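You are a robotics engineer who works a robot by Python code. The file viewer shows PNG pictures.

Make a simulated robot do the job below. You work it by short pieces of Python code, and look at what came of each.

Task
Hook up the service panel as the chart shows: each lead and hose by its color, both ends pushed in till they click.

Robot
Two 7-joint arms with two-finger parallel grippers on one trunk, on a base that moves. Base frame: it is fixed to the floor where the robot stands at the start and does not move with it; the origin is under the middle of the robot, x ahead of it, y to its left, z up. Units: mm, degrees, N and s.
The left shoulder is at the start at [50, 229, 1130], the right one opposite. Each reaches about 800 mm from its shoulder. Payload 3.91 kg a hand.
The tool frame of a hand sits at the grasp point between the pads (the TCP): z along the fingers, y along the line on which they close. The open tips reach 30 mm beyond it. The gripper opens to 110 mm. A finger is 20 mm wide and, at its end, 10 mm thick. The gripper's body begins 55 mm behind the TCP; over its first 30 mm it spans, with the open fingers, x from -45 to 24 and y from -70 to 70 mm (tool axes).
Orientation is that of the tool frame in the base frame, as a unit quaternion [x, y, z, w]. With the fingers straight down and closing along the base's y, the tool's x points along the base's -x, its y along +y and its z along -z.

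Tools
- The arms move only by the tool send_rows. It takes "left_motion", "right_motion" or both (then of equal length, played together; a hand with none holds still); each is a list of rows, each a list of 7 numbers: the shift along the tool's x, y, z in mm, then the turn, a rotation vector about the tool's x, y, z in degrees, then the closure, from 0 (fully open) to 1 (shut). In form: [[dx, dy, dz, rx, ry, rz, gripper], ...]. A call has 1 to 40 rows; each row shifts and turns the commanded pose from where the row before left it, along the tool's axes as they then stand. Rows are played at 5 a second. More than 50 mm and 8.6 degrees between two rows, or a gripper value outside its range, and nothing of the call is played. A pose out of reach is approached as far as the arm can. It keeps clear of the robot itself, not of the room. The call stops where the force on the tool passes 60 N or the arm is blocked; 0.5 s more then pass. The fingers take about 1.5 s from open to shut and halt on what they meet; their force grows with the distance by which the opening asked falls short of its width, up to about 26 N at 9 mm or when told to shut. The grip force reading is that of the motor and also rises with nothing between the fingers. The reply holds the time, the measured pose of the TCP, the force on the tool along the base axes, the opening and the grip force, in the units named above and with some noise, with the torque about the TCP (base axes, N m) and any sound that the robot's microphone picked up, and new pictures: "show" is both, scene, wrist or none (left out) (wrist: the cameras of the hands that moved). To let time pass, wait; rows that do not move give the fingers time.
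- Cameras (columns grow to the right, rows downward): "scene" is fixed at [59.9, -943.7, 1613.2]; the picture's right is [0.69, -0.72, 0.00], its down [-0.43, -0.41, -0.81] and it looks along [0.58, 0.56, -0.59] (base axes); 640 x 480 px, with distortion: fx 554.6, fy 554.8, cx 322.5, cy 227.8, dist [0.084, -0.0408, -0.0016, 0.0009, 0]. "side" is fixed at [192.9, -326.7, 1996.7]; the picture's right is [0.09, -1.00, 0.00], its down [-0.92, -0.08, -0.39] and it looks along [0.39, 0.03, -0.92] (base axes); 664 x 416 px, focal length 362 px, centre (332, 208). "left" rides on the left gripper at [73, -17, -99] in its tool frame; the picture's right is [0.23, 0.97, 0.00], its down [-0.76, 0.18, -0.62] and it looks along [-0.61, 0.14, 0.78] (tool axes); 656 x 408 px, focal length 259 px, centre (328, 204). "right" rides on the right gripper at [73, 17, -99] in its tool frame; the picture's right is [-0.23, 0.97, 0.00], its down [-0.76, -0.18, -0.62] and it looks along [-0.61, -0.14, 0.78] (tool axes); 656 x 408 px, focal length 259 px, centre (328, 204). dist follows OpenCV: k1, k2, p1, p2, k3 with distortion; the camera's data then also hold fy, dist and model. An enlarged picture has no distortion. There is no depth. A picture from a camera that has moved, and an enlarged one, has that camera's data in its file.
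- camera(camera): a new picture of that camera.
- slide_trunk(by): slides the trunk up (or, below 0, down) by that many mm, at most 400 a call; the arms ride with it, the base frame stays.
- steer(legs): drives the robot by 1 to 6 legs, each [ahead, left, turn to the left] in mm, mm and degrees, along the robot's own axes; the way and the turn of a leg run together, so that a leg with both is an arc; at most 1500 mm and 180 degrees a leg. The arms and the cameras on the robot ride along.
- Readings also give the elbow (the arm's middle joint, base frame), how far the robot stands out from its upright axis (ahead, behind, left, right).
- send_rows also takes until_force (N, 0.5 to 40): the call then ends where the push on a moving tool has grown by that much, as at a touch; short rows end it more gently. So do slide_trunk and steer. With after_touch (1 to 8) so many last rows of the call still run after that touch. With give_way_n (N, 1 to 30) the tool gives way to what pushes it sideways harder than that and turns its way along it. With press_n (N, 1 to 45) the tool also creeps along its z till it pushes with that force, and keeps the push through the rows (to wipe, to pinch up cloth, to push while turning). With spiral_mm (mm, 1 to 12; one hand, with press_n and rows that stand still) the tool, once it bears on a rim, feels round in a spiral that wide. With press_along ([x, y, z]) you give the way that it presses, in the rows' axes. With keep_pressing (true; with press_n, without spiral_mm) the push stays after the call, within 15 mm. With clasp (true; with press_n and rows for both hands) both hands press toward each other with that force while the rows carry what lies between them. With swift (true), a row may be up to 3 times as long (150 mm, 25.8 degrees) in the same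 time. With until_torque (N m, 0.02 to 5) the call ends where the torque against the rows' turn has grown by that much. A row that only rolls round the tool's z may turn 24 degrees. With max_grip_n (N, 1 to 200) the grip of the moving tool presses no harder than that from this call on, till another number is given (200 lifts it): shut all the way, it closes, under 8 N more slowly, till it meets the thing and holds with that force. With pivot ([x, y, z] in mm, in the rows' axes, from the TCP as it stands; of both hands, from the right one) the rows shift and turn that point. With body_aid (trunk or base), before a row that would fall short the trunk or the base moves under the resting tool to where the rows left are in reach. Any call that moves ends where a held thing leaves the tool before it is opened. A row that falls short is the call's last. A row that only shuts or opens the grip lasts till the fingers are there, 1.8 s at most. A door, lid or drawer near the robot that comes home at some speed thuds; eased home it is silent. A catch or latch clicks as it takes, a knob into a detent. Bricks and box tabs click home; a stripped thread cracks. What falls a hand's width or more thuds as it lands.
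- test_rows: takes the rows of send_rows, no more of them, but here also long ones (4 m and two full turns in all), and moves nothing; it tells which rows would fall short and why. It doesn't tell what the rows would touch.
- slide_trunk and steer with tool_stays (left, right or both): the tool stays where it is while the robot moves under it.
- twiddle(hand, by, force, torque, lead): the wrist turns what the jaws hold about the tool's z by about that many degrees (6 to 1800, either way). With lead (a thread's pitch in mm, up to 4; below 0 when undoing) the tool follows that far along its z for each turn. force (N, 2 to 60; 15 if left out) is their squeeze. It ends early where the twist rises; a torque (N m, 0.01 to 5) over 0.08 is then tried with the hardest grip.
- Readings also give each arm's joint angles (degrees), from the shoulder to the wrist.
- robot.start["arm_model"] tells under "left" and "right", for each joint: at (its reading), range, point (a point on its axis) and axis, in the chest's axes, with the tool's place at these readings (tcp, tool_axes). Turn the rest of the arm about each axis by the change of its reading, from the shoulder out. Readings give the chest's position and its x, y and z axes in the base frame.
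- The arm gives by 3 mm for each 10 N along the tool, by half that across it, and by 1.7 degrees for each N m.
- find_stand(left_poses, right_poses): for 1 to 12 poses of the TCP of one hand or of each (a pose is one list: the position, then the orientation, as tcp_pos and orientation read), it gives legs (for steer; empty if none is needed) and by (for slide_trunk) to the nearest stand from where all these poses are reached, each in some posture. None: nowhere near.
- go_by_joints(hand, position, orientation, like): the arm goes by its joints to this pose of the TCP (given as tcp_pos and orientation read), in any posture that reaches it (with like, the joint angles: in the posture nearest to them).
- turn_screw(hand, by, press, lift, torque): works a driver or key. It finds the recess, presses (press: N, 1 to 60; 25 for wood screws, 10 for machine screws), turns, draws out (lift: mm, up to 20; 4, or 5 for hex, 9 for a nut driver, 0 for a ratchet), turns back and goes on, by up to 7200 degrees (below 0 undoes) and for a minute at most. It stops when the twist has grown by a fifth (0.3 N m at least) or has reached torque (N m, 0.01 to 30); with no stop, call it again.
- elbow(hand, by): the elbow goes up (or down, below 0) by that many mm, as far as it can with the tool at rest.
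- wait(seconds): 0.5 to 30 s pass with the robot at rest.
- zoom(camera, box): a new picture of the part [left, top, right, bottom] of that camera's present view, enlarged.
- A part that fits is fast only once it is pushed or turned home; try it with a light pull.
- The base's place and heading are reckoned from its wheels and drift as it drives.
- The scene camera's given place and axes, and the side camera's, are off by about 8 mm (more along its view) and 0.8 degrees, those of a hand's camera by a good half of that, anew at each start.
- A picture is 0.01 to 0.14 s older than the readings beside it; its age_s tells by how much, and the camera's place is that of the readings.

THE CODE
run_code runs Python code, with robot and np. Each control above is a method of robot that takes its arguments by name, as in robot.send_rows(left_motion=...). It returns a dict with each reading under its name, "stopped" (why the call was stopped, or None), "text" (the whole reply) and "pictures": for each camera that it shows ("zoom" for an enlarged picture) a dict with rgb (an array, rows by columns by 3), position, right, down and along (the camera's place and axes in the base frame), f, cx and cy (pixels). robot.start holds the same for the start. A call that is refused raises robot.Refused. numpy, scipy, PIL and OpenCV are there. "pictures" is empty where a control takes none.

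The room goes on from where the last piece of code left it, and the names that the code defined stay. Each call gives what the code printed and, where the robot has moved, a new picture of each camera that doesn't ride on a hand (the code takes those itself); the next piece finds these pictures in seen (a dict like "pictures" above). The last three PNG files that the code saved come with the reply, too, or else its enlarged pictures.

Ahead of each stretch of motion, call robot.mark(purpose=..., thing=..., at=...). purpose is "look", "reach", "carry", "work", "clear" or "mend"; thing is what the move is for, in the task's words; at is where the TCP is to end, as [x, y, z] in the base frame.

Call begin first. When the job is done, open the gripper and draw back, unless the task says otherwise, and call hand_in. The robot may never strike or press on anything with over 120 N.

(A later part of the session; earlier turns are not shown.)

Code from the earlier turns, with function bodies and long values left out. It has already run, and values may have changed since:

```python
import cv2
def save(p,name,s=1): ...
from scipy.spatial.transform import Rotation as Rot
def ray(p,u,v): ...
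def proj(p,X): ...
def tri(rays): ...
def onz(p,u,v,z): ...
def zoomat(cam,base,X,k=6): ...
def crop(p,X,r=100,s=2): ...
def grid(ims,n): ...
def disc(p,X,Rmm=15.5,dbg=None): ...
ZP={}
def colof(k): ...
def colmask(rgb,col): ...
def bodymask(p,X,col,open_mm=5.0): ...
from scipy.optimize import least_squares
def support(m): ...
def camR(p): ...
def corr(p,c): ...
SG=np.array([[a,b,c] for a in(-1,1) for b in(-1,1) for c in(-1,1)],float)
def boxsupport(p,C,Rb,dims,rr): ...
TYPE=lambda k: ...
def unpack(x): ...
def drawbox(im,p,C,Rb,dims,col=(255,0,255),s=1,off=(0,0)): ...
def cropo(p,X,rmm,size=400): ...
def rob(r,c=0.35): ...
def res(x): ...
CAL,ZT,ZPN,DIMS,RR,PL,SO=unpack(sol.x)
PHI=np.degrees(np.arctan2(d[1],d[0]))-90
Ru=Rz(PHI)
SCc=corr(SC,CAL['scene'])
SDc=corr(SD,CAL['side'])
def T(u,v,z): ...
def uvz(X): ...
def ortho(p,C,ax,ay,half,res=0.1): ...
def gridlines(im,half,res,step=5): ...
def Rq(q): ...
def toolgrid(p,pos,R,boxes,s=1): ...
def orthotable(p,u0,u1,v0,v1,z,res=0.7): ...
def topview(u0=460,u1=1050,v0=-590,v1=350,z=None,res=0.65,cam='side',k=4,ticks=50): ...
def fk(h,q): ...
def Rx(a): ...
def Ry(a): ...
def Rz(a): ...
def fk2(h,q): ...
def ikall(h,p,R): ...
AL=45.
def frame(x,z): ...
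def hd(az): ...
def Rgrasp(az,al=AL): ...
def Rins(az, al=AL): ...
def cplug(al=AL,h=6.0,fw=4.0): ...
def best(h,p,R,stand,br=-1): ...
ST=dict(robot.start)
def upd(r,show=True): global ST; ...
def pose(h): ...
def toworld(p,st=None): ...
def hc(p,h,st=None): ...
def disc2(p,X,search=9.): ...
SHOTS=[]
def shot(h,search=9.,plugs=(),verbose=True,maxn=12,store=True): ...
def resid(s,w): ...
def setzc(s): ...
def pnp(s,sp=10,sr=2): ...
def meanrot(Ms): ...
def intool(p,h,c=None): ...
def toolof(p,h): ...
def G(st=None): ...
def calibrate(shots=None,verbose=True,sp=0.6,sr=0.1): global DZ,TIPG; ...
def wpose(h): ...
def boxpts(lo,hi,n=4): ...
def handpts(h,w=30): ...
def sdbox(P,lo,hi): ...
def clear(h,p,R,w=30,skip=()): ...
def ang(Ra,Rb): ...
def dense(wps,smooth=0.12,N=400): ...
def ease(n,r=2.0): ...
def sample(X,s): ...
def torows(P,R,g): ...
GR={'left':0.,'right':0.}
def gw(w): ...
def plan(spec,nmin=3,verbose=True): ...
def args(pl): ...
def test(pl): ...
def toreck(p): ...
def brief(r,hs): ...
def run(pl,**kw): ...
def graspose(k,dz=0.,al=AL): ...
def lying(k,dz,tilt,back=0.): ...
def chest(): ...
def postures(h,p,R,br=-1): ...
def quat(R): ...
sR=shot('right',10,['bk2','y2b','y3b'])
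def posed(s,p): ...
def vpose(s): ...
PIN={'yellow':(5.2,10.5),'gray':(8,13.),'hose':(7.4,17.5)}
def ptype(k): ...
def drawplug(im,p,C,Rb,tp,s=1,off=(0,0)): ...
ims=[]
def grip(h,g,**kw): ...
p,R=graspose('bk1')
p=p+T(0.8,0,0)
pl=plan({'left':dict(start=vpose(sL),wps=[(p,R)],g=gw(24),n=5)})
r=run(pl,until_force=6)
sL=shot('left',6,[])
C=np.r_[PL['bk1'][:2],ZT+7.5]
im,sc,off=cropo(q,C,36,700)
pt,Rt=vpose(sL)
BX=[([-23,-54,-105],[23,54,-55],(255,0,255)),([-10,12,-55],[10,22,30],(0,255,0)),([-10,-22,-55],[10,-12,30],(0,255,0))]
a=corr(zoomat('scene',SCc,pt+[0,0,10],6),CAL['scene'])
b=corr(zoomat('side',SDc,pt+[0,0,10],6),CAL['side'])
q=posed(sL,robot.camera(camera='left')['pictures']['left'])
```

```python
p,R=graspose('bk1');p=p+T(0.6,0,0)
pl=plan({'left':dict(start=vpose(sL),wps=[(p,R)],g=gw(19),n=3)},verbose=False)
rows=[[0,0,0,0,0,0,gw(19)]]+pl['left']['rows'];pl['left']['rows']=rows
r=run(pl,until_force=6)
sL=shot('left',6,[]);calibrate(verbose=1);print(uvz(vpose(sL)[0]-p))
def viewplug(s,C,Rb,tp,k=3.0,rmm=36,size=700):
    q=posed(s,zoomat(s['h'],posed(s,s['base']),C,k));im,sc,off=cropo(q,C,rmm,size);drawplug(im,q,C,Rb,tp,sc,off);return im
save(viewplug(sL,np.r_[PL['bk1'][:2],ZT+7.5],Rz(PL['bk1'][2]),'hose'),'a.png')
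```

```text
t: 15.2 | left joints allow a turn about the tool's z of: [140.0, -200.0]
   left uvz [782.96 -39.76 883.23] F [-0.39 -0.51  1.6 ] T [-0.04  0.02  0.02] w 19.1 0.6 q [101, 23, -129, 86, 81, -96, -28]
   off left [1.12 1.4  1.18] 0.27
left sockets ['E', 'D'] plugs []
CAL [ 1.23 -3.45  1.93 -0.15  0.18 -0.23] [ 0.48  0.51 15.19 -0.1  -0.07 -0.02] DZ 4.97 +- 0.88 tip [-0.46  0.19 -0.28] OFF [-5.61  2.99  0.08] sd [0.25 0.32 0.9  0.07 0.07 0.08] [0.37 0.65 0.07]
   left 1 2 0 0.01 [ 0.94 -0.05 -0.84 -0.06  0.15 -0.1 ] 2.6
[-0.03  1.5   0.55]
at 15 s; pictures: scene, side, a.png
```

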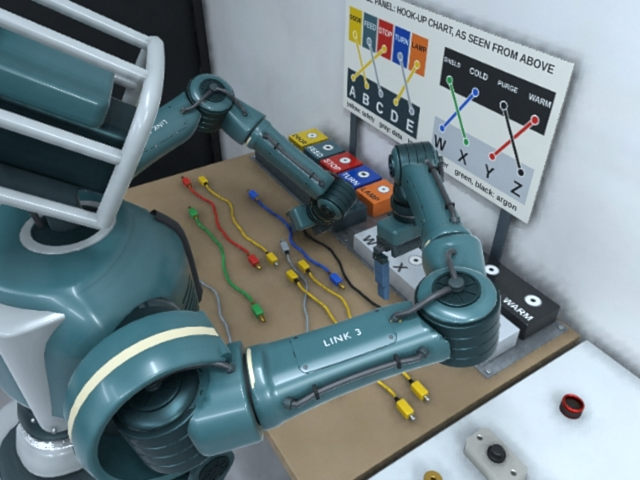

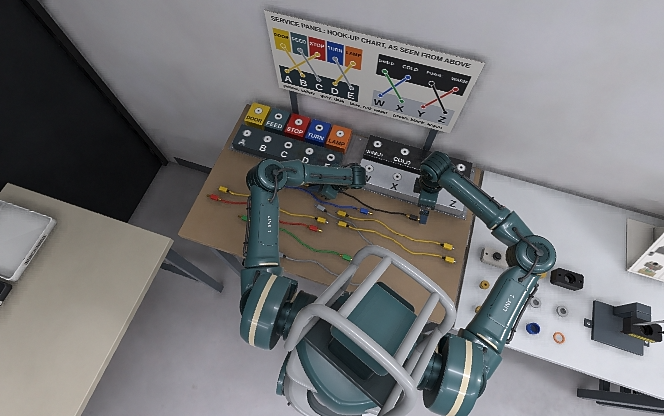

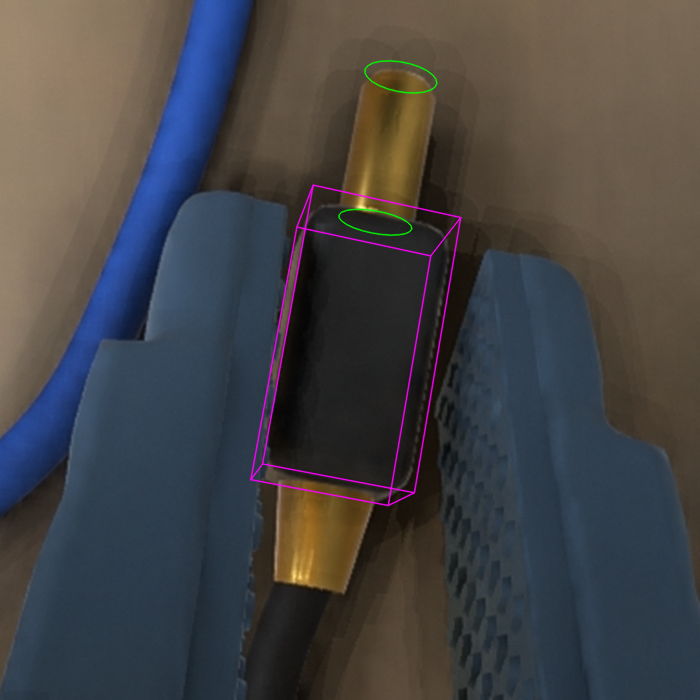

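```python
def rel(h,dworld,g=None,n=1,R=None):
    R=wpose(h)[1] if R is None else R;d=R.T@np.asarray(dworld,float)/n
    return [[*map(float,d),0,0,0,GR[h] if g is None else g]]*n
rows=rel('left',T(0,-3,0))+[[0,0,0,0,0,0,1.0]]+[[0,0,0,0,0,0,1.0]]*2
r=run({'left':dict(rows=rows)})
sL=shot('left',6,[]);calibrate(verbose=1);print(uvz(vpose(sL)[0]-p))
C=np.r_[PL['bk1'][:2],ZT+7.5]
save(viewplug(sL,C,Rz(PL['bk1'][2]),'hose'),'a.png')
pt,Rt=vpose(sL);print('plug in tool',Rt.T@(C-pt),Rt.T@Rz(PL['bk1'][2]))
HZ={}
def handzoom(h,k=3.0):
    b=robot.camera(camera=h)['pictures'][h]
    return intool(zoomat(h,intool(b,h),np.array([2,0,33.]),k),h)
HZ['grasp']=handzoom('left')
```

```text
t: 16.3 | left joints allow a turn about the tool's z of: [140.0, -200.0]
   left uvz [782.83 -42.17 883.37] F [ 0.61  0.46 -0.3 ] T [0.04 0.01 0.01] w 13.8 25.6 q [101, 22, -129, 86, 81, -96, -28]
left sockets ['E', 'D'] plugs []
CAL [ 1.23 -3.46  1.87 -0.15  0.18 -0.24] [ 0.47  0.52 15.15 -0.1  -0.06 -0.03] DZ 4.93 +- 0.87 tip [-0.45  0.21 -0.29] OFF [-5.51  3.04  0.06] sd [0.25 0.31 0.9  0.07 0.07 0.07] [0.35 0.63 0.07]
   left 1 2 0 0.0 [-0.43 -0.23 -0.03  0.06 -0.03  0.01] 0.9
[-0.14 -1.07  0.35]
plug in tool [-2.35 -0.56 29.59] [[ 0.71  0.    0.71]
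 [ 0.   -1.    0.  ]
 [ 0.71 -0.   -0.71]]
at 16 s; pictures: scene, side, a.png
```

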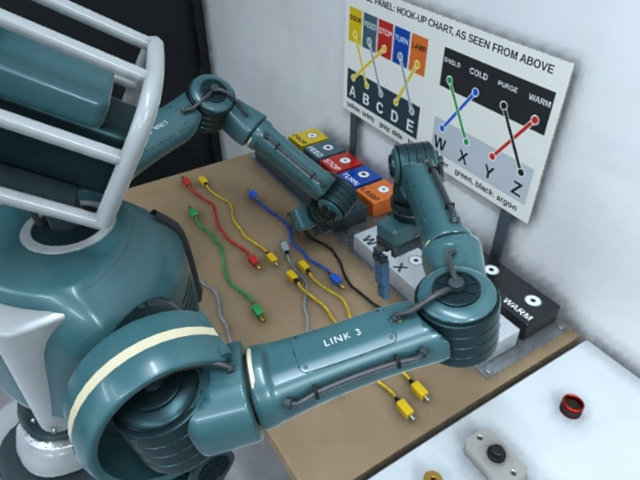

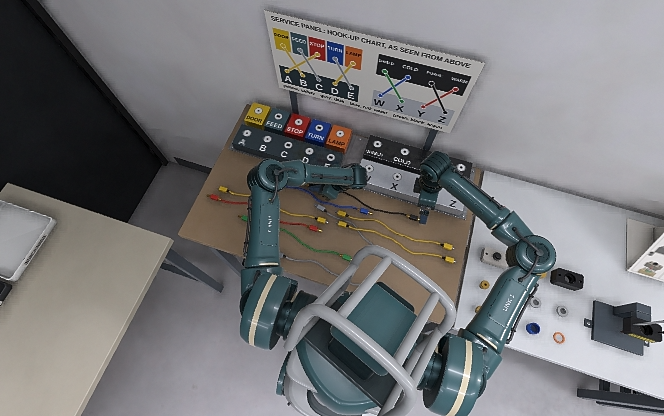

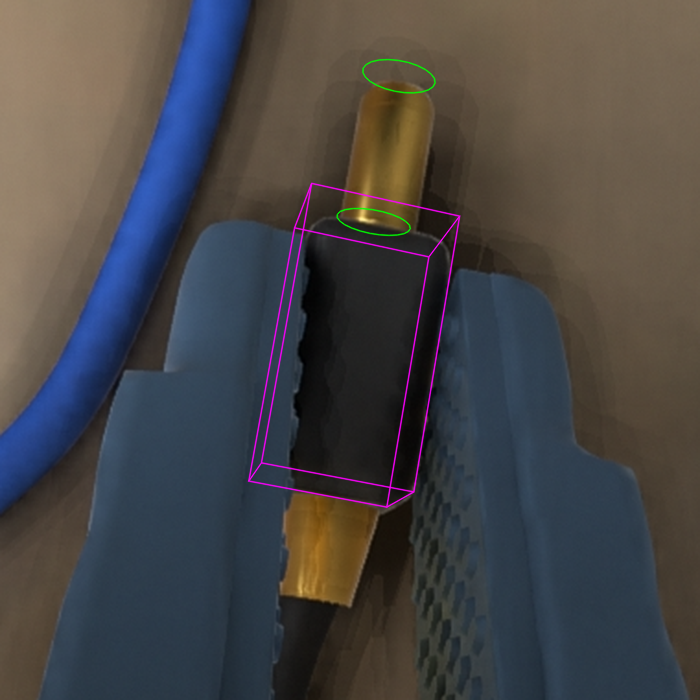

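```python
def cplug(al=AL,h=6.0,fw=4.5):
    c,s=np.cos(np.radians(al)),np.sin(np.radians(al));return np.array([-10,0,30])+fw*np.array([s,0,c])+h*np.array([c,0,-s])
pl=plan({'left':dict(wps=[lying('bk1',22,30,6),lying('bk1',45,-5,30)],early=True),'right':dict(wps=[lying('bk2',80,38,0),graspose('bk2',35)],g=gw(28),delay=2)})
test(pl)
pl2={h:dict(rows=list(v['rows'])) for h,v in pl.items()}
pl2['right']['rows']+=rel('right',T(0,0,-35),gw(28),2,pl['right']['R'][-1]);pl2['left']['rows']+=[[0,0,0,0,0,0,1.]]*2
test(pl2);
```

```text
left 10 rows; least clearance {'body': ('panel', 12.0), 'wrist': ('panel', 54.6), 'cam': ('panel', 103.6), 'fing': ('table', 4.6)}
right 10 rows; least clearance {'body': ('panel', 41.5), 'wrist': ('panel', 80.0), 'cam': ('panel', 130.7), 'fing': ('panel', 31.6)}
hand gap 95
every row is in reach
every row is in reach
at 16 s; pictures: scene, side
```

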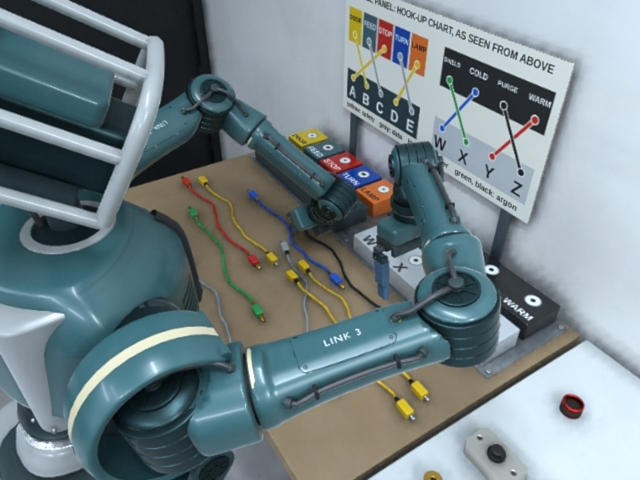

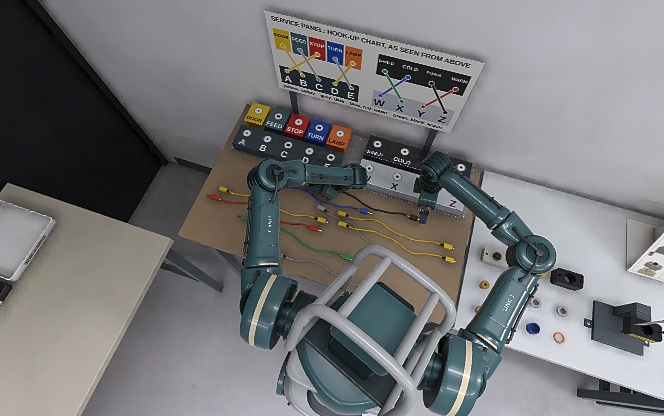

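```python
robot.mark(purpose='reach',thing='black hose, right plug',at=toreck(pl['right']['P'][-1]))
r=run(pl)
sL=shot('left',6,[]);sR=shot('right',6,[]);calibrate(verbose=2)
C=np.r_[PL['bk2'][:2],ZT+7.5]
a=viewplug(sR,C,Rz(PL['bk2'][2]),'hose')
AX=frame([.7071,0,.7071],[.7071,0,-.7071])
def viewhand(h,c,Rb,tp,size=700):
    q=handzoom(h);im,sc,off=cropo(q,c+Rb[:,0]*4,34,size);drawplug(im,q,c,Rb,tp,sc,off);return im
b=viewhand('left',np.array([-3.2,0,28.7]),AX,'hose')
save(grid([a,b],2),'a.png')
save(grid([sL['base']['rgb'],sR['base']['rgb']],2),'b.png')
save(zoomat('scene',SCc,T(780,-150,900),2.5),'c.png',1.5)
```

```text
t: 18.7 | left joints allow a turn about the tool's z of: [120.0, -230.0] | right joints allow a turn about the tool's z of: [200.0, -140.0]
   left uvz [782.58 -47.77 935.23] F [-0.68 -0.17 -0.4 ] T [ 0.03 -0.02 -0.01] w 13.8 25.5 q [103, 50, -110, 92, 102, -77, -50]
   right uvz [ 780.22 -368.22  916.73] F [ 0.    0.41 -0.1 ] T [-0.   -0.04  0.  ] w 28.1 0.0 q [98, -10, -122, 60, 95, -107, -26]
   off left [ 1.12 -0.15  1.09] 0.34
   off right [ 0.82 -0.99 -0.66] 0.18
left sockets ['D', 'E', 'LAMP'] plugs []
right sockets ['Y', 'Z'] plugs []
CAL [ 1.19 -3.33  1.08 -0.15  0.2  -0.24] [ 0.42  0.54 14.58 -0.15 -0.03 -0.02] DZ 4.1 +- 0.6 tip [-0.41  0.44 -0.35] OFF [-5.59  3.45  0.05] sd [0.24 0.27 0.6  0.06 0.07 0.07] [0.28 0.58 0.06]
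   left 1 3 0 0.02 [ 0.73  0.52  0.32 -0.15 -0.09 -0.1 ] 1.8
   right 1 2 0 0.0 [-0.68  0.19 -0.3   0.01 -0.13 -0.06] 1.8
at 19 s; pictures: scene, side, a.png, b.png, c.png
```

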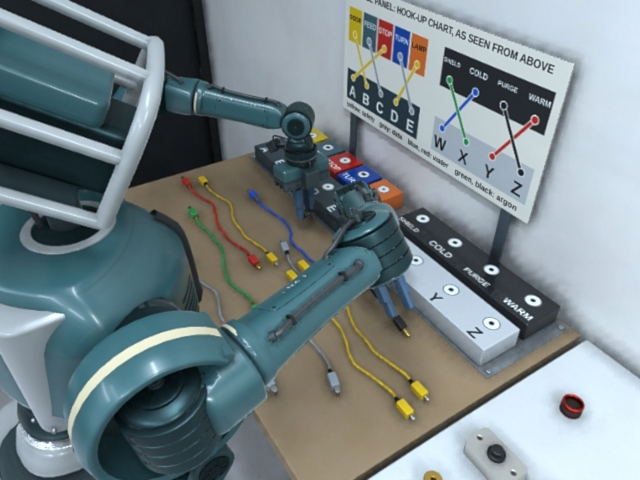

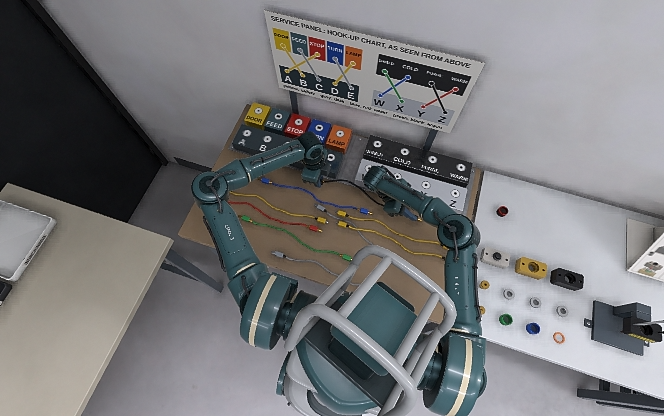

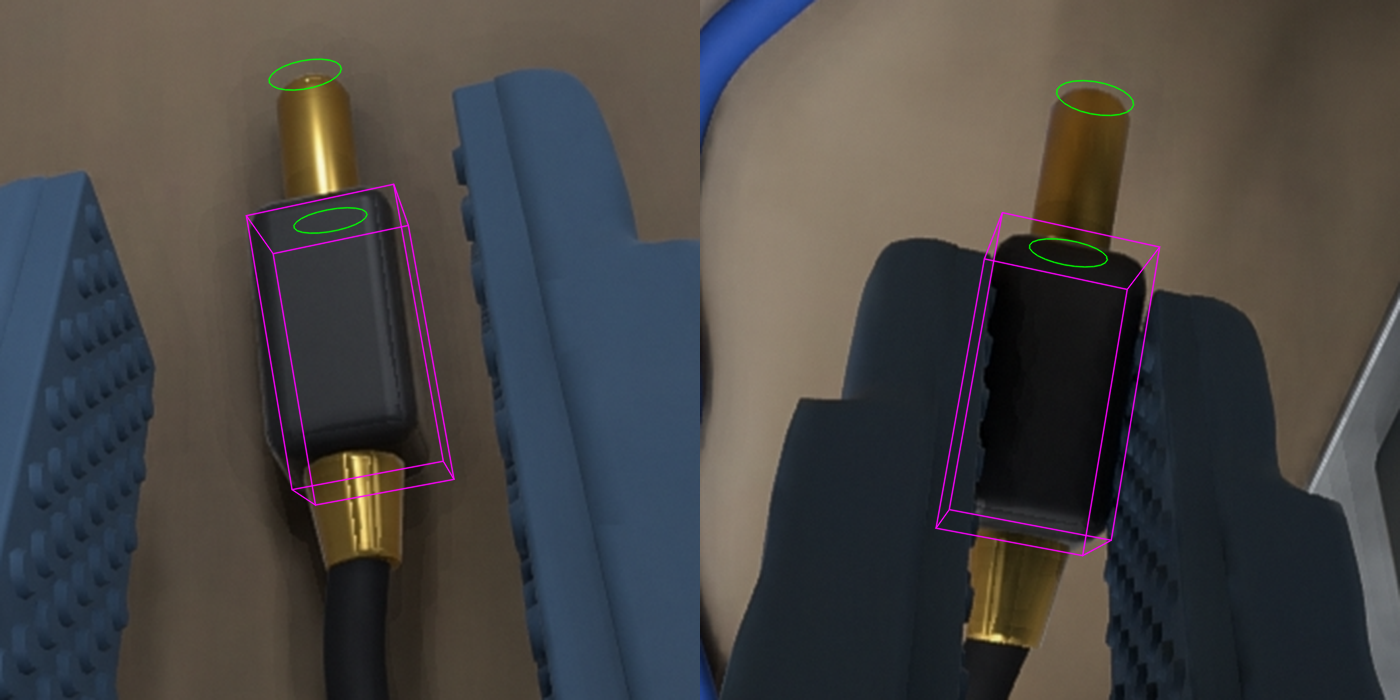

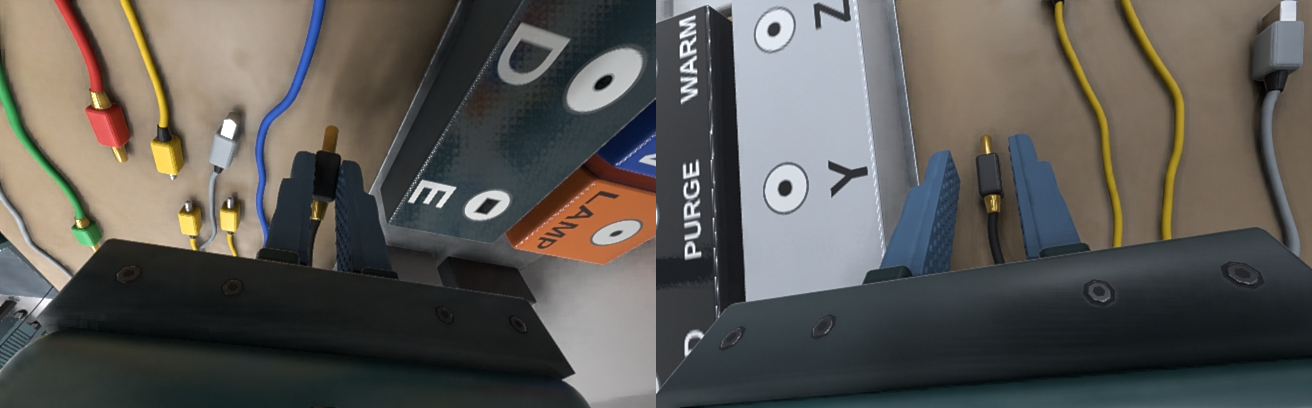

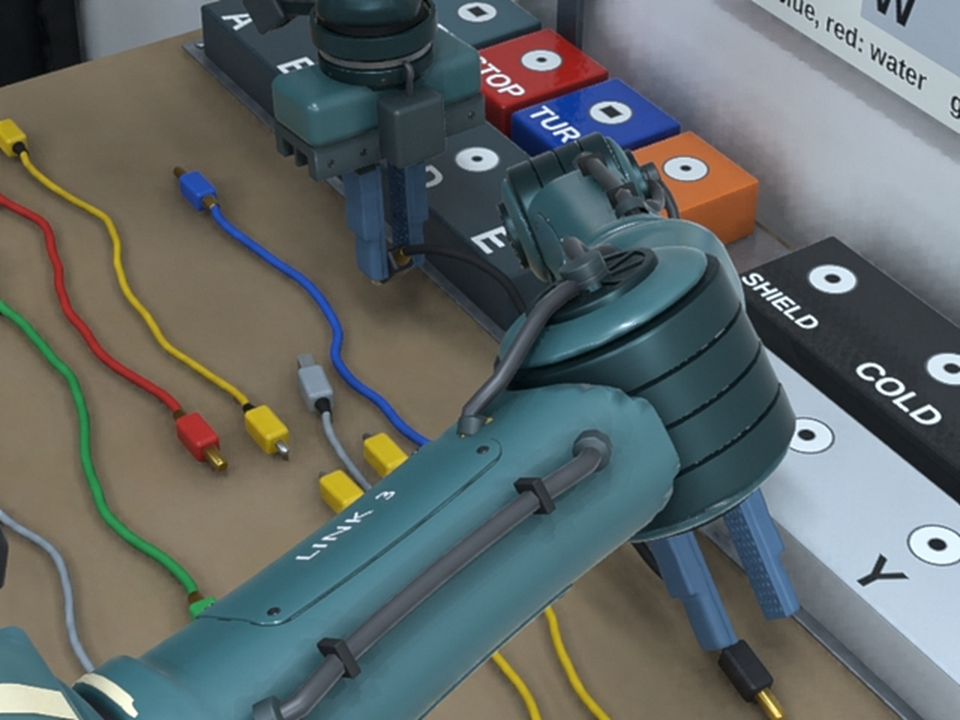

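```python
from scipy.spatial import ConvexHull
def sph(n=120):
    i=np.arange(n)+0.5;z=1-2*i/n;t=np.pi*(1+5**.5)*i;r=np.sqrt(1-z*z);return np.r_[np.stack([r*np.cos(t),r*np.sin(t),z],1),np.eye(3),-np.eye(3)]
def rbox(d,r,c=(0,0,0)): return ((SG*(np.array(d)/2-r))[:,None]+r*sph()[None]).reshape(-1,3)+c
def lathe(prof):
    t=np.linspace(0,2*np.pi,48,endpoint=False);return np.concatenate([np.stack([np.full(48,a),r*np.cos(t),r*np.sin(t)],1) for a,r in prof])
MODEL={'hose':dict(body=rbox([28,15,15],2.5),pin=lathe([(13,4),(27.5,4),(29.2,3.2),(30,2.0)]),rel=lathe([(-13,5.15),(-24,3.5)])),
 'yellow':dict(body=rbox([28,15,15],2.5),pin=lathe([(13,2.75),(21.5,2.75),(24,1.2)]),rel=lathe([(-13,5.0),(-24,3.0)])),
 'gray':dict(body=rbox([28,14,16],2.5),pin=np.r_[boxpts([13,-4,-5.85],[24.5,4,5.85],2),boxpts([27,-1.8,-3.7],[27,1.8,3.7],2)],rel=lathe([(-13,5.0),(-24,3.0)]))}
def hulls(): 
    global HULL
    HULL={t:{n:np.unique(np.round(ConvexHull(P).equations,3),axis=0) for n,P in m.items()} for t,m in MODEL.items()}
hulls()
def hits(o,X,eq,pad=0.):
    """do the segments o->X pass through the convex set?"""
    D=X-o;den=D@eq[:,:3].T;num=-(eq[:,:3]@o+eq[:,3]-pad)
    with np.errstate(divide='ignore',invalid='ignore'): t=num/den
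    t0=np.where(den<0,t,-np.inf).max(1);t1=np.where(den>0,t,np.inf).min(1)
    return (np.maximum(t0,0)<np.minimum(t1,1))
def boxeq(lo,hi,p,R):
    n=np.r_[np.eye(3),-np.eye(3)];d=np.r_[-np.array(hi,float),np.array(lo,float)];nw=n@R.T;return np.c_[nw,d-nw@p]
def handocc(p,R,w): return [boxeq([-10,w/2,-55],[10,w/2+14,30],p,R),boxeq([-10,-w/2-14,-55],[10,-w/2,30],p,R),boxeq([-23,-54,-105],[23,54,-55],p,R)]
def contour(p,C,Rb,tp,occ=(),step=0.9):
    out=[];o=Rb.T@(p['position']-C)
    for n,P in MODEL[tp].items():
        uv=proj(p,C+P@Rb.T);hv=ConvexHull(uv).vertices;a=uv[hv];b=np.roll(a,-1,0);A=P[hv];B=np.roll(A,-1,0)
        L=np.linalg.norm(b-a,axis=1);s=np.r_[0,np.cumsum(L)];sc=p['f']/((C-p['position'])@p['along'])
        t=np.arange(0,s[-1],step*sc);i=np.searchsorted(s,t,side='right')-1;f=((t-s[i])/L[i])[:,None]
        X=A[i]+(B[i]-A[i])*f;e=(b-a)[i]/L[i,None];N=np.stack([e[:,1],-e[:,0]],1);ok=np.ones(len(X),bool)
        for m,eq in HULL[tp].items():
            if m!=n: ok&=~hits(o,X,eq,0.7)
        if n=='rel': ok&=X[:,0]>-23.2
        for eq in occ: ok&=~hits(p['position'],C+X@Rb.T,eq,0.6)
        out.append((X[ok],N[ok],np.full(ok.sum(),list(MODEL[tp]).index(n))))
    return [np.concatenate([o_[j] for o_ in out]) for j in range(3)]
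def feat(p):
    if '_f' not in p:
        f=np.log(p['rgb'].astype(np.float32)+12);l=f.mean(2,keepdims=True);p['_f']=cv2.GaussianBlur(np.concatenate([0.8*l,3*(f-l)],2),(0,0),1.0)
    return p['_f']
def edges(p,C,Rb,tp,occ,rng):
    X,N,part=contour(p,C,Rb,tp,occ);sc=p['f']/((C-p['position'])@p['along'])
    if len(X)<3: return None
    uv=proj(p,C+X@Rb.T);H,W=p['rgb'].shape[:2];ok=(uv>4).all(1)&(uv[:,0]<W-4)&(uv[:,1]<H-4);X,N,uv,part=X[ok],N[ok],uv[ok],part[ok]
    if len(X)<3: return None
    r=max(rng*sc,2.5);d=np.arange(-r-2,r+2.01,0.5);S=(uv[:,None]+d[None,:,None]*N[:,None]).astype(np.float32)
    F=cv2.remap(feat(p),S[...,0],S[...,1],cv2.INTER_LINEAR,borderMode=cv2.BORDER_REPLICATE);g=np.linalg.norm(F[:,6:]-F[:,:-6],axis=2);dd=d[3:-3]
    j=(g*np.exp(-0.5*(dd/(r*0.8))**2)).argmax(1);st_=g[np.arange(len(j)),j]
    return X,N,uv+dd[j,None]*N,np.clip(st_/0.35,0,1),sc,part
def fitplug(views,C,Rb,tp,sig=(4,4,4,5,10,8),rngs=(3,2,1.3,0.9,0.6,0.5),free=None):
    """views: (picture, occluders, weight, shift sigma); sig: priors along/about the plug's own axes"""
    nv=len(views);x=np.zeros(6+2*nv);sig=np.r_[sig,np.repeat([max(v[3],1e-3) for v in views],2)]
    cur=lambda x:(C+Rb@x[:3],Rb@Rot.from_rotvec(np.radians(x[3:6])).as_matrix())
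    def sh(i,x):
        p=views[i][0];sc=p['f']/((C-p['position'])@p['along']);feat(p);return {**p,'cx':p['cx']+sc*x[6+2*i],'cy':p['cy']+sc*x[7+2*i]}
    for rng in rngs:
        c,R=cur(x);E=[edges(sh(i,x),c,R,tp,v[1],rng) for i,v in enumerate(views)]
        def f(x):
            c,R=cur(x);r=[x/sig]
            for i,e in enumerate(E):
                if e is None: continue
                d=((proj(sh(i,x),c+e[0]@R.T)-e[2])*e[1]).sum(1)/e[4];r.append(rob(d,rng/3)*e[3]*views[i][2]/0.35)
            return np.concatenate(r)
        o=least_squares(f,x,max_nfev=12);x=o.x
    c,R=cur(x);sdv=np.sqrt(np.diag(np.linalg.inv(o.jac.T@o.jac)))
    sco=[]
    for i,v in enumerate(views):
        e=edges(sh(i,x),c,R,tp,v[1],0.3);sco.append(0 if e is None else round(float(e[3].mean()),2))
    return dict(C=c,R=R,x=x,sd=sdv,score=sco,views=[sh(i,x) for i in range(nv)],occ=[v[1] for v in views],tp=tp)
def showfit(F,size=520,rmm=34):
    ims=[]
    for p,occ in zip(F['views'],F['occ']):
        im,sc,off=cropo(p,F['C']+F['R'][:,0]*3,rmm,size);X,N,_=contour(p,F['C'],F['R'],F['tp'],occ,1.2)
        if len(X)>1:
            for uv in (proj(p,F['C']+X@F['R'].T)+0.5-off)*sc-0.5: cv2.circle(im,tuple(np.round(uv*16).astype(int).tolist()),14,(255,0,255),-1,cv2.LINE_AA,4)
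        ims.append(im)
    return ims
def fixedview(cam,X): return corr(zoomat(cam,SCc if cam=='scene' else SDc,X,6),CAL[cam])
def eul(R): 
    y,p,r=Rot.from_matrix(Ru.T@R).as_euler('ZYX',degrees=True);return np.array([y,p,r])
C=np.r_[PL['bk2'][:2],ZT+7.5];pt,Rt=vpose(sR);occ=handocc(pt,Rt,28)
V=[(posed(sR,zoomat('right',posed(sR,sR['base']),C,3.2)),occ,1,0),(fixedview('scene',C),occ,0.6,0.7)]
res_=[]
for pit in(0,7,14):
    F=fitplug(V,C+[0,0,pit*0.25],Rz(PL['bk2'][2])@Ry(pit),'hose');res_.append(F);print(uvz(F['C']),eul(F['R']),F['x'][6:],F['sd'][:6],F['score'])
F=max(res_,key=lambda F:sum(F['score']))
FH=fitplug([(handzoom('left'),handocc(np.zeros(3),np.eye(3),14),1,0)],np.array([-3.2,0,28.7]),AX,'hose',sig=(2,0.3,1,0.5,4,0.5),rngs=(1.5,1,0.7,0.5));print(FH['x'],FH['sd'],FH['score'])
save(grid(showfit(F)+showfit(FH),3),'a.png')
```

```text
[ 780.67 -386.42  860.87] [-92.57  10.62   2.28] [ 0.   -0.   -0.05 -1.01] [0.18 0.08 0.55 0.8  0.62 0.19] [0.97, 0.9]
[ 780.65 -386.41  860.97] [-92.56  10.73   2.34] [ 0.   -0.   -0.05 -0.96] [0.24 0.08 0.53 0.81 0.62 0.18] [0.97, 0.91]
[ 780.65 -386.39  860.99] [-92.54  10.77   2.31] [ 0.   -0.   -0.05 -0.93] [0.3  0.08 0.5  0.8  0.61 0.17] [0.97, 0.91]
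[-0.37  0.06 -0.68 -0.01 -2.46  0.01 -0.   -0.  ] [0.27 0.13 0.76 0.5  0.95 0.23 0.   0.  ] [1.0]
at 19 s; pictures: a.png
```

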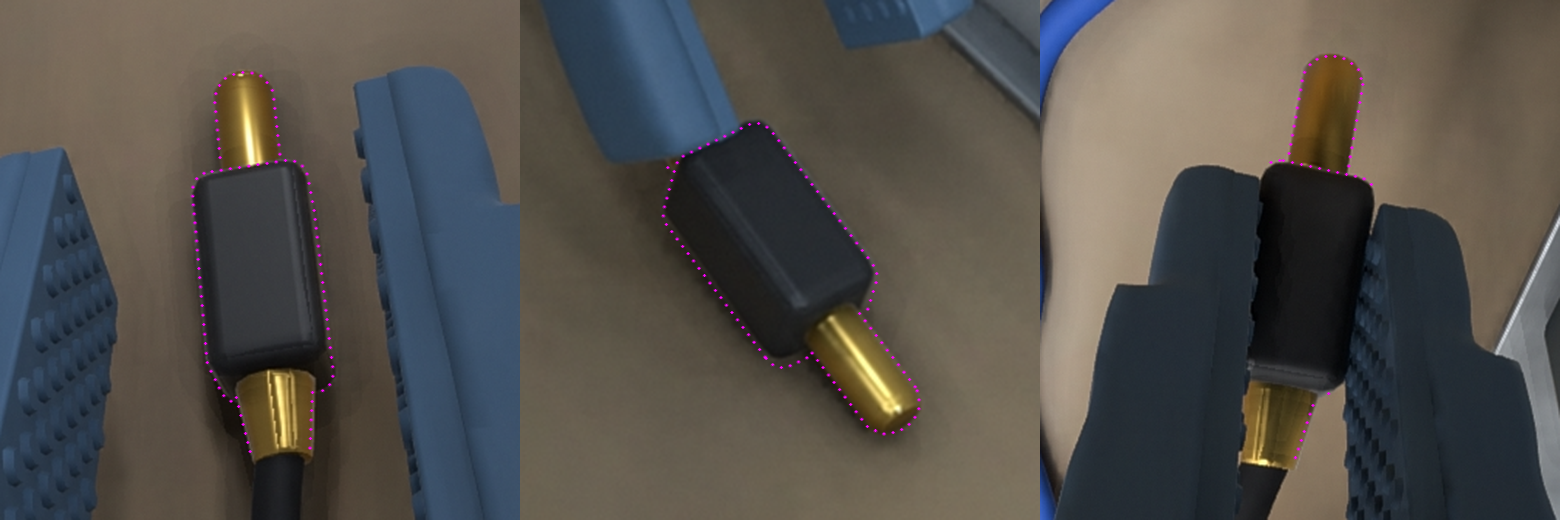

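```python
def mkmodel(tp,m):
    L,W,H,r=m[:4]
    if tp=='gray':
        pl_,pw,ph,ch=m[4:8];pin=np.r_[boxpts([13,-pw/2,-ph/2],[pl_-ch,pw/2,ph/2],2),boxpts([pl_,-pw/2+ch,-ph/2+ch],[pl_,pw/2-ch,ph/2-ch],2)]
    else:
        pl_,pr,ch,tr=m[4:8];pin=lathe([(13,pr),(pl_-ch,pr),(pl_,tr)])
    return dict(body=rbox([L,W,H],r),pin=pin,rel=lathe([(-13,m[8]),(-24,m[9])]))
MPAR={'hose':np.array([28,14.4,14.4,2.5,30,3.9,2,2.2,5,3.5]),'yellow':np.array([28,14.4,14.4,2.5,24,2.7,2,1.3,5,3.0]),'gray':np.array([28,14,16,2.5,27,8,11.7,2,5,3.])}
def flatviews(k,shots):
    C=np.r_[PL[k][:2],ZT+7.2];V=[]
    for s in shots:
        w=posed(s,s['base']);zc=(C-w['position'])@w['along']
        V.append((posed(s,zoomat(s['h'],w,C,float(np.clip(zc/42,2,6)))),[],1,0.5))
    for cam in('scene','side'): V.append((corr(ZP[cam,k],CAL[cam]),[],0.6,0.5))
    return V
def oldview(h,k):
    s=[s for s in SHOTS if s['st']==0 and s['h']==h][0];return (posed(s,ZP[h,k]),[],0.8,0.5)
SETS={'hose':[('red2',flatviews('red2',[sL])+[oldview('right','red2')]),('gr2',flatviews('gr2',[])+[oldview('left','gr2'),oldview('right','gr2')])],
 'yellow':[('y1b',flatviews('y1b',[sL])+[oldview('right','y1b')]),('y3b',flatviews('y3b',[])+[oldview('right','y3b')])],
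 'gray':[('g2a',flatviews('g2a',[sL])),('g1b',flatviews('g1b',[])+[oldview('right','g1b')]),('g1a',flatviews('g1a',[])+[oldview('left','g1a')])]}
ims=[]
for tp,S in SETS.items():
    for it in range(3):
        MODEL[tp]=mkmodel(tp,MPAR[tp]);hulls()
        Fs=[fitplug(V,np.r_[PL[k][:2],ZT+7.2],Rz(PL[k][2]),tp,sig=(3,3,2,1,1,3),rngs=(1.5,1,0.7,0.5)) for k,V in S]
        E=[(F,p,edges(p,F['C'],F['R'],tp,[],0.6),V[i][2]) for F,(k,V) in zip(Fs,S) for i,p in enumerate(F['views'])]
        def f(m):
            M=mkmodel(tp,m);r=[(m-MPAR[tp])/1.0]
            for F,p,e,w in E:
                if e is None: continue
                for j,n in enumerate(M):
                    i=e[5]==j
                    if not i.any(): continue
                    h=(proj(p,F['C']+M[n]@F['R'].T)@e[1][i].T).max(0);r.append(rob((h-(e[2][i]*e[1][i]).sum(1))/e[4],0.25)*e[3][i]*w/0.3)
            return np.concatenate(r)
        MPAR[tp]=least_squares(f,MPAR[tp],diff_step=1e-3,max_nfev=10).x
    MODEL[tp]=mkmodel(tp,MPAR[tp]);hulls();print(tp,MPAR[tp],[(uvz(F['C']),eul(F['R'])) for F in Fs])
    ims+=showfit(Fs[0],380)[:2]+showfit(Fs[1],380)[-1:]+showfit(Fs[1],380)[:1]
save(grid(ims,4),'a.png')
```

```text
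hose [27.77 14.56 14.78  2.85 29.91  3.7   1.89  2.57  4.76  3.27] [(array([636.4 , -80.74, 860.63]), array([-89.44,   0.16,  -0.01])), (array([ 576.25, -214.97,  860.11]), array([-93.46,  -0.15,   0.02]))]
yellow [27.92 14.73 14.83  3.13 23.19  2.58  1.75  1.07  4.9   2.89] [(array([671.89, -95.96, 860.59]), array([-89.87,  -0.39,   0.08])), (array([ 674.12, -529.  ,  860.16]), array([-90.53,   0.22,   0.03]))]
gray [28.14 14.68 15.66  3.11 27.    7.6  12.81  2.09  4.78  2.83] [(array([713.  , -78.96, 860.53]), array([75.87,  0.23, -0.6 ])), (array([ 517.18, -367.96,  860.1 ]), array([-89.79,   0.15,  -0.24])), (array([516.78,  -5.18, 859.85]), array([89.98,  0.27,  0.28]))]
at 19 s; pictures: a.png
```

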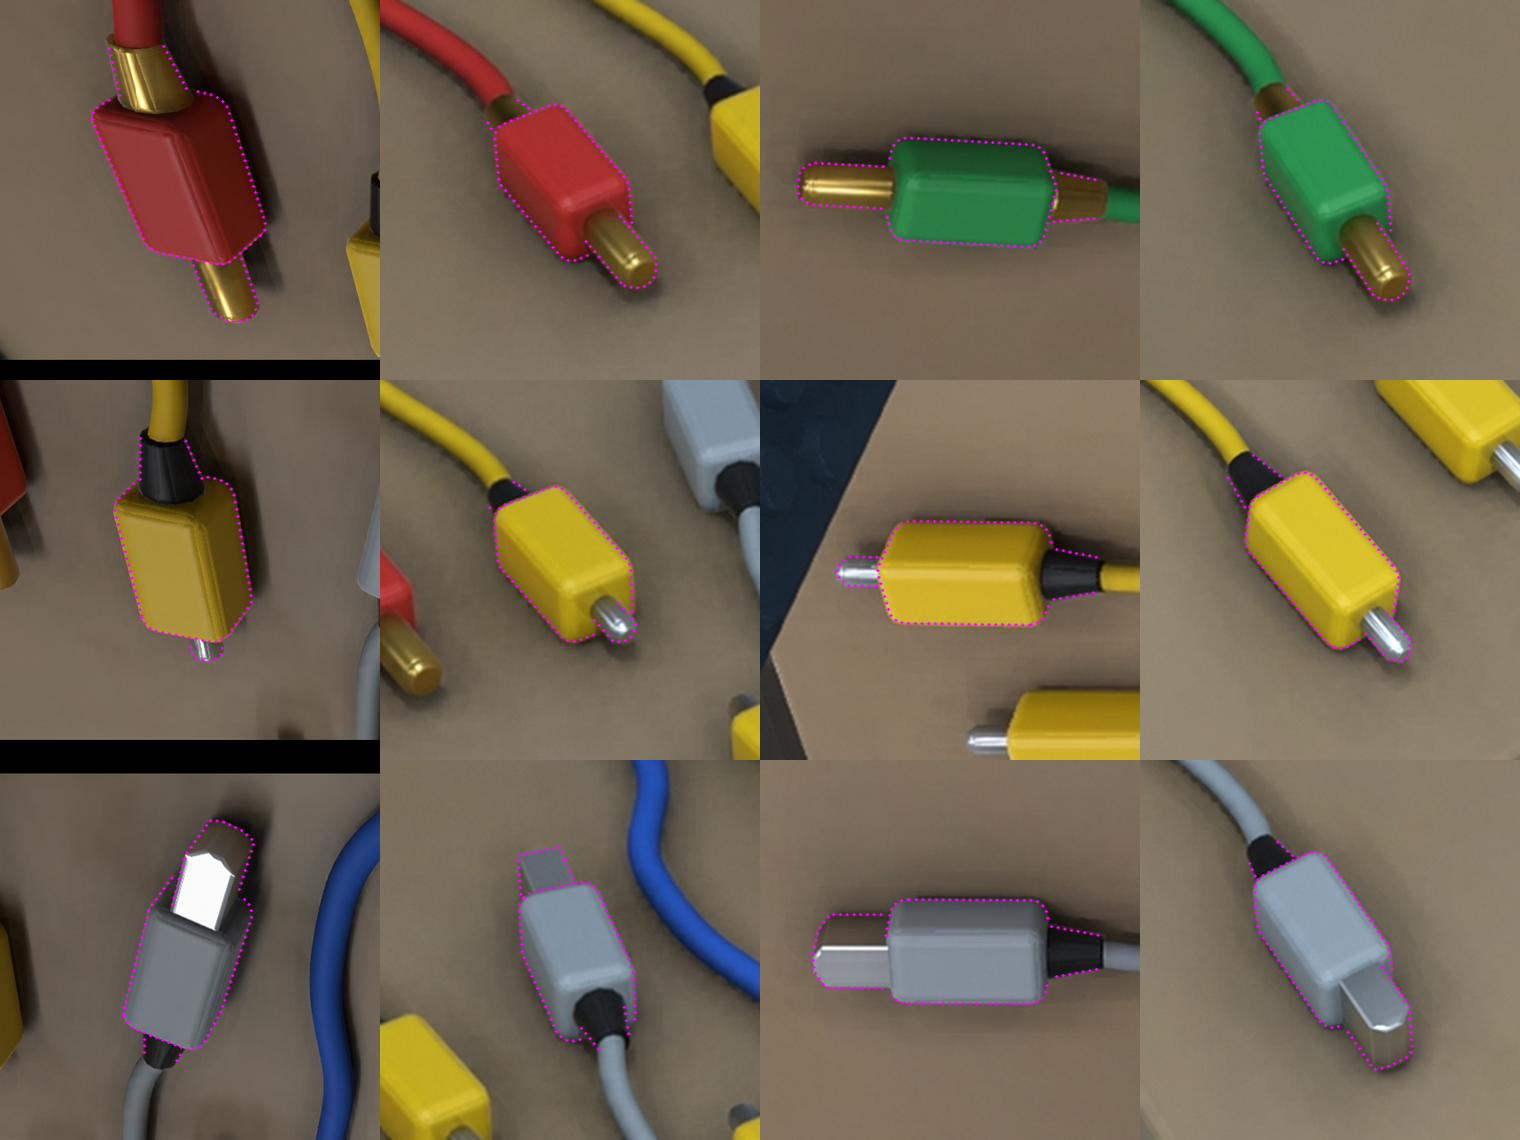

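```python
MPAR['gray'][6]=12.0;MODEL['gray']=mkmodel('gray',MPAR['gray']);hulls()
TIPL={'hose':30.,'yellow':23.1,'gray':27.}
F=fitplug(V,F['C'],F['R'],'hose',rngs=(1.5,1,0.7,0.5));print(uvz(F['C']),eul(F['R']),F['x'][6:],F['score'])
def grasp_for(F,lift=0.):
    yaw=Rot.from_matrix(F['R']).as_euler('ZYX',degrees=True)[0];R=Rgrasp(yaw)
    return np.r_[F['C'][:2],ZT+7.5+lift]-R@cplug(),R
p,R=grasp_for(F,0.5)
pl=plan({'right':dict(start=vpose(sR),wps=[(p,R)],g=gw(26),n=4)})
robot.mark(purpose='reach',thing='black hose, right plug',at=toreck(p))
r=run(pl,until_force=6)
if r['stopped'] is None:
    grip('right',1.0)
sR=shot('right',6,[]);calibrate(verbose=1);print(uvz(vpose(sR)[0]-p))
pt,Rt=vpose(sR);occ=handocc(pt,Rt,14)
V=[(posed(sR,zoomat('right',posed(sR,sR['base']),F['C'],2.8)),occ,1,0),(fixedview('scene',F['C']),occ,0.6,0.7)]
F2=fitplug(V,F['C'],F['R'],'hose',rngs=(2,1.5,1,0.7,0.5));print(uvz(F2['C']),eul(F2['R']),F2['x'][6:],F2['score'])
print('in tool',Rt.T@(F2['C']-pt),Rt.T@F2['R'])
save(grid(showfit(F2),2),'a.png')
```

```text
[ 780.46 -386.1   863.07] [-92.01  13.15   3.77] [-0.   -0.   -0.02 -0.09] [0.98, 0.93]
right 4 rows; least clearance {'body': ('panel', 7.0), 'wrist': ('panel', 47.9), 'cam': ('panel', 98.6), 'fing': ('table', 2.0)}
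t: 20.6 | right joints allow a turn about the tool's z of: [200.0, -140.0]
   right uvz [ 783.16 -367.7   882.9 ] F [ 0.46 -0.61  0.  ] T [ 0.01 -0.01 -0.02] w 25.9 0.1 q [94, -12, -125, 55, 95, -104, -26]
   off right [ 2.07 -0.18  0.13] 0.44
t: 21.1 | right joints allow a turn about the tool's z of: [200.0, -140.0]
   right uvz [ 782.84 -367.67  883.3 ] F [ 0.07 -0.29 -1.4 ] T [ 0.02 -0.04  0.02] w 14.0 26.1 q [94, -12, -125, 56, 95, -104, -26]
right sockets ['Y'] plugs []
CAL [ 1.18 -3.3   1.04 -0.15  0.21 -0.25] [ 0.4   0.54 14.66 -0.15 -0.02 -0.03] DZ 4.0 +- 0.57 tip [-0.42  0.41 -0.39] OFF [-5.66  3.64  0.03] sd [0.24 0.26 0.58 0.06 0.07 0.07] [0.27 0.57 0.06]
   right 1 1 0 0.0 [-0.51 -0.08 -0.48  0.01 -0.08  0.01] 1.4
[1.86 0.28 0.3 ]
[ 781.36 -385.54  863.89] [-88.36  15.35   2.71] [-0.   -0.    0.08 -0.01] [0.82, 0.97]
in tool [-0.67  1.17 26.8 ] [[ 0.5  -0.    0.87]
 [-0.05 -1.    0.03]
 [ 0.87 -0.06 -0.5 ]]
at 21 s; pictures: scene, side, a.png
```

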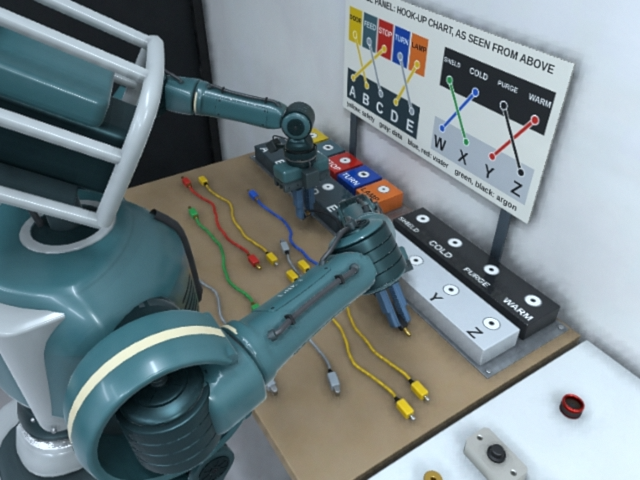

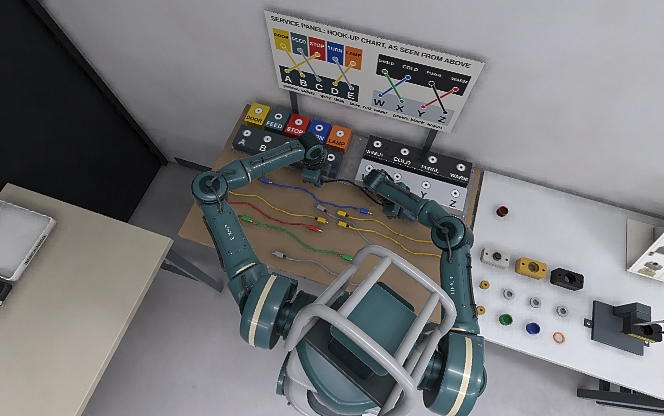

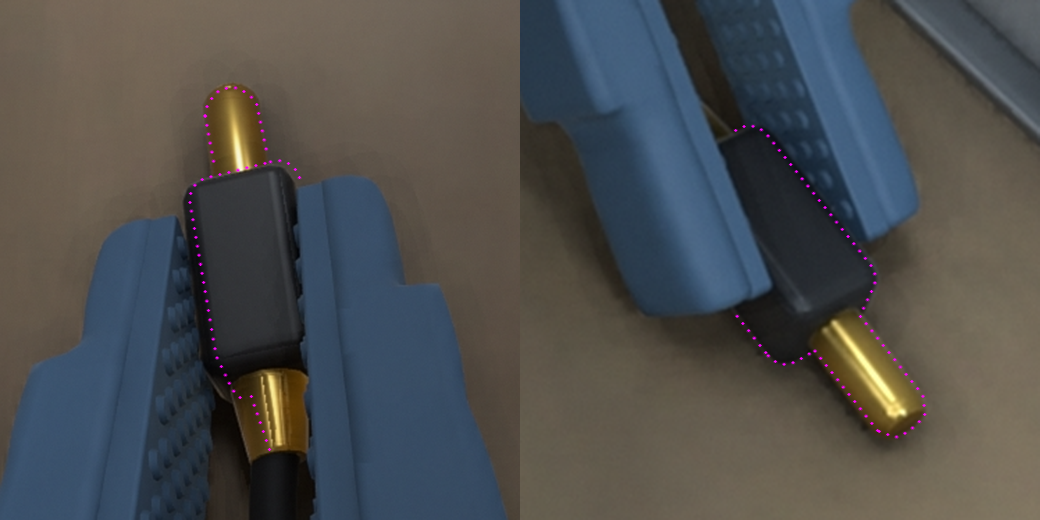

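```python
def axes_al(al): c,s=np.cos(np.radians(al)),np.sin(np.radians(al));return frame([s,0,c],[c,0,-s])
def totool(p,pt,Rt): return {**p,'position':Rt.T@(p['position']-pt),'right':Rt.T@p['right'],'down':Rt.T@p['down'],'along':Rt.T@p['along']}
HOLD={}
def inhand(h,tp,c0,al0,extra=(),pose_=None,dal=(0,),sig=(2,0.15,1.0,0.3,4,0.4),rngs=(1.5,1,0.7,0.5),verbose=True,base=None):
    occ=handocc(np.zeros(3),np.eye(3),ST[h+'_width']+0.3);V=[(handzoom(h,2.8),occ,1,0.15)]
    for p,w,sh in extra: V.append((totool(p,*pose_),occ,w,sh))
    c0=np.array(c0,float);c0[1]=0;Fs=[fitplug(V,c0,axes_al(al0+d)@(np.eye(3) if base is None else base),tp,sig=sig,rngs=rngs) for d in dal]
    F=max(Fs,key=lambda F:sum(F['score']));a=F['R'][:,0];F['al']=np.degrees(np.arctan2(a[0],a[2]));F['tip']=F['C']+a*TIPL[tp]
    if verbose: print(h,'c',F['C'],'alpha',round(F['al'],1),'ay',round(a[1],3),'tip',F['tip'],'sd',F['sd'][[0,2,4]],'shift',F['x'][6:],F['score'])
    HOLD[h]=F;return F
FR=inhand('right','hose',[-0.9,0,27],31,[(V[1][0],0.6,0.7)],(pt,Rt),dal=(-3,0,3))
ptl,Rtl=vpose(sL);Cl=ptl+Rtl@[-3.2,0,28.7]
FL=inhand('left','hose',[-3.2,0,28.7],45,[(fixedview('scene',Cl),0.4,0.7)],(ptl,Rtl))
save(grid(showfit(FR)+showfit(FL),2),'a.png')
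```

```text
right c [-1.1  -0.04 26.92] alpha 32.3 ay -0.001 tip [14.95 -0.07 52.27] sd [0.39 0.49 0.57] shift [-0.06  0.01 -0.29  0.33] [1.0, 0.96]
left c [-3.41 -0.01 28.24] alpha 45.8 ay -0.003 tip [18.08 -0.09 49.16] sd [0.23 0.47 0.71] shift [-0.01 -0.    0.09 -0.09] [1.0, 0.77]
at 21 s; pictures: a.png
```

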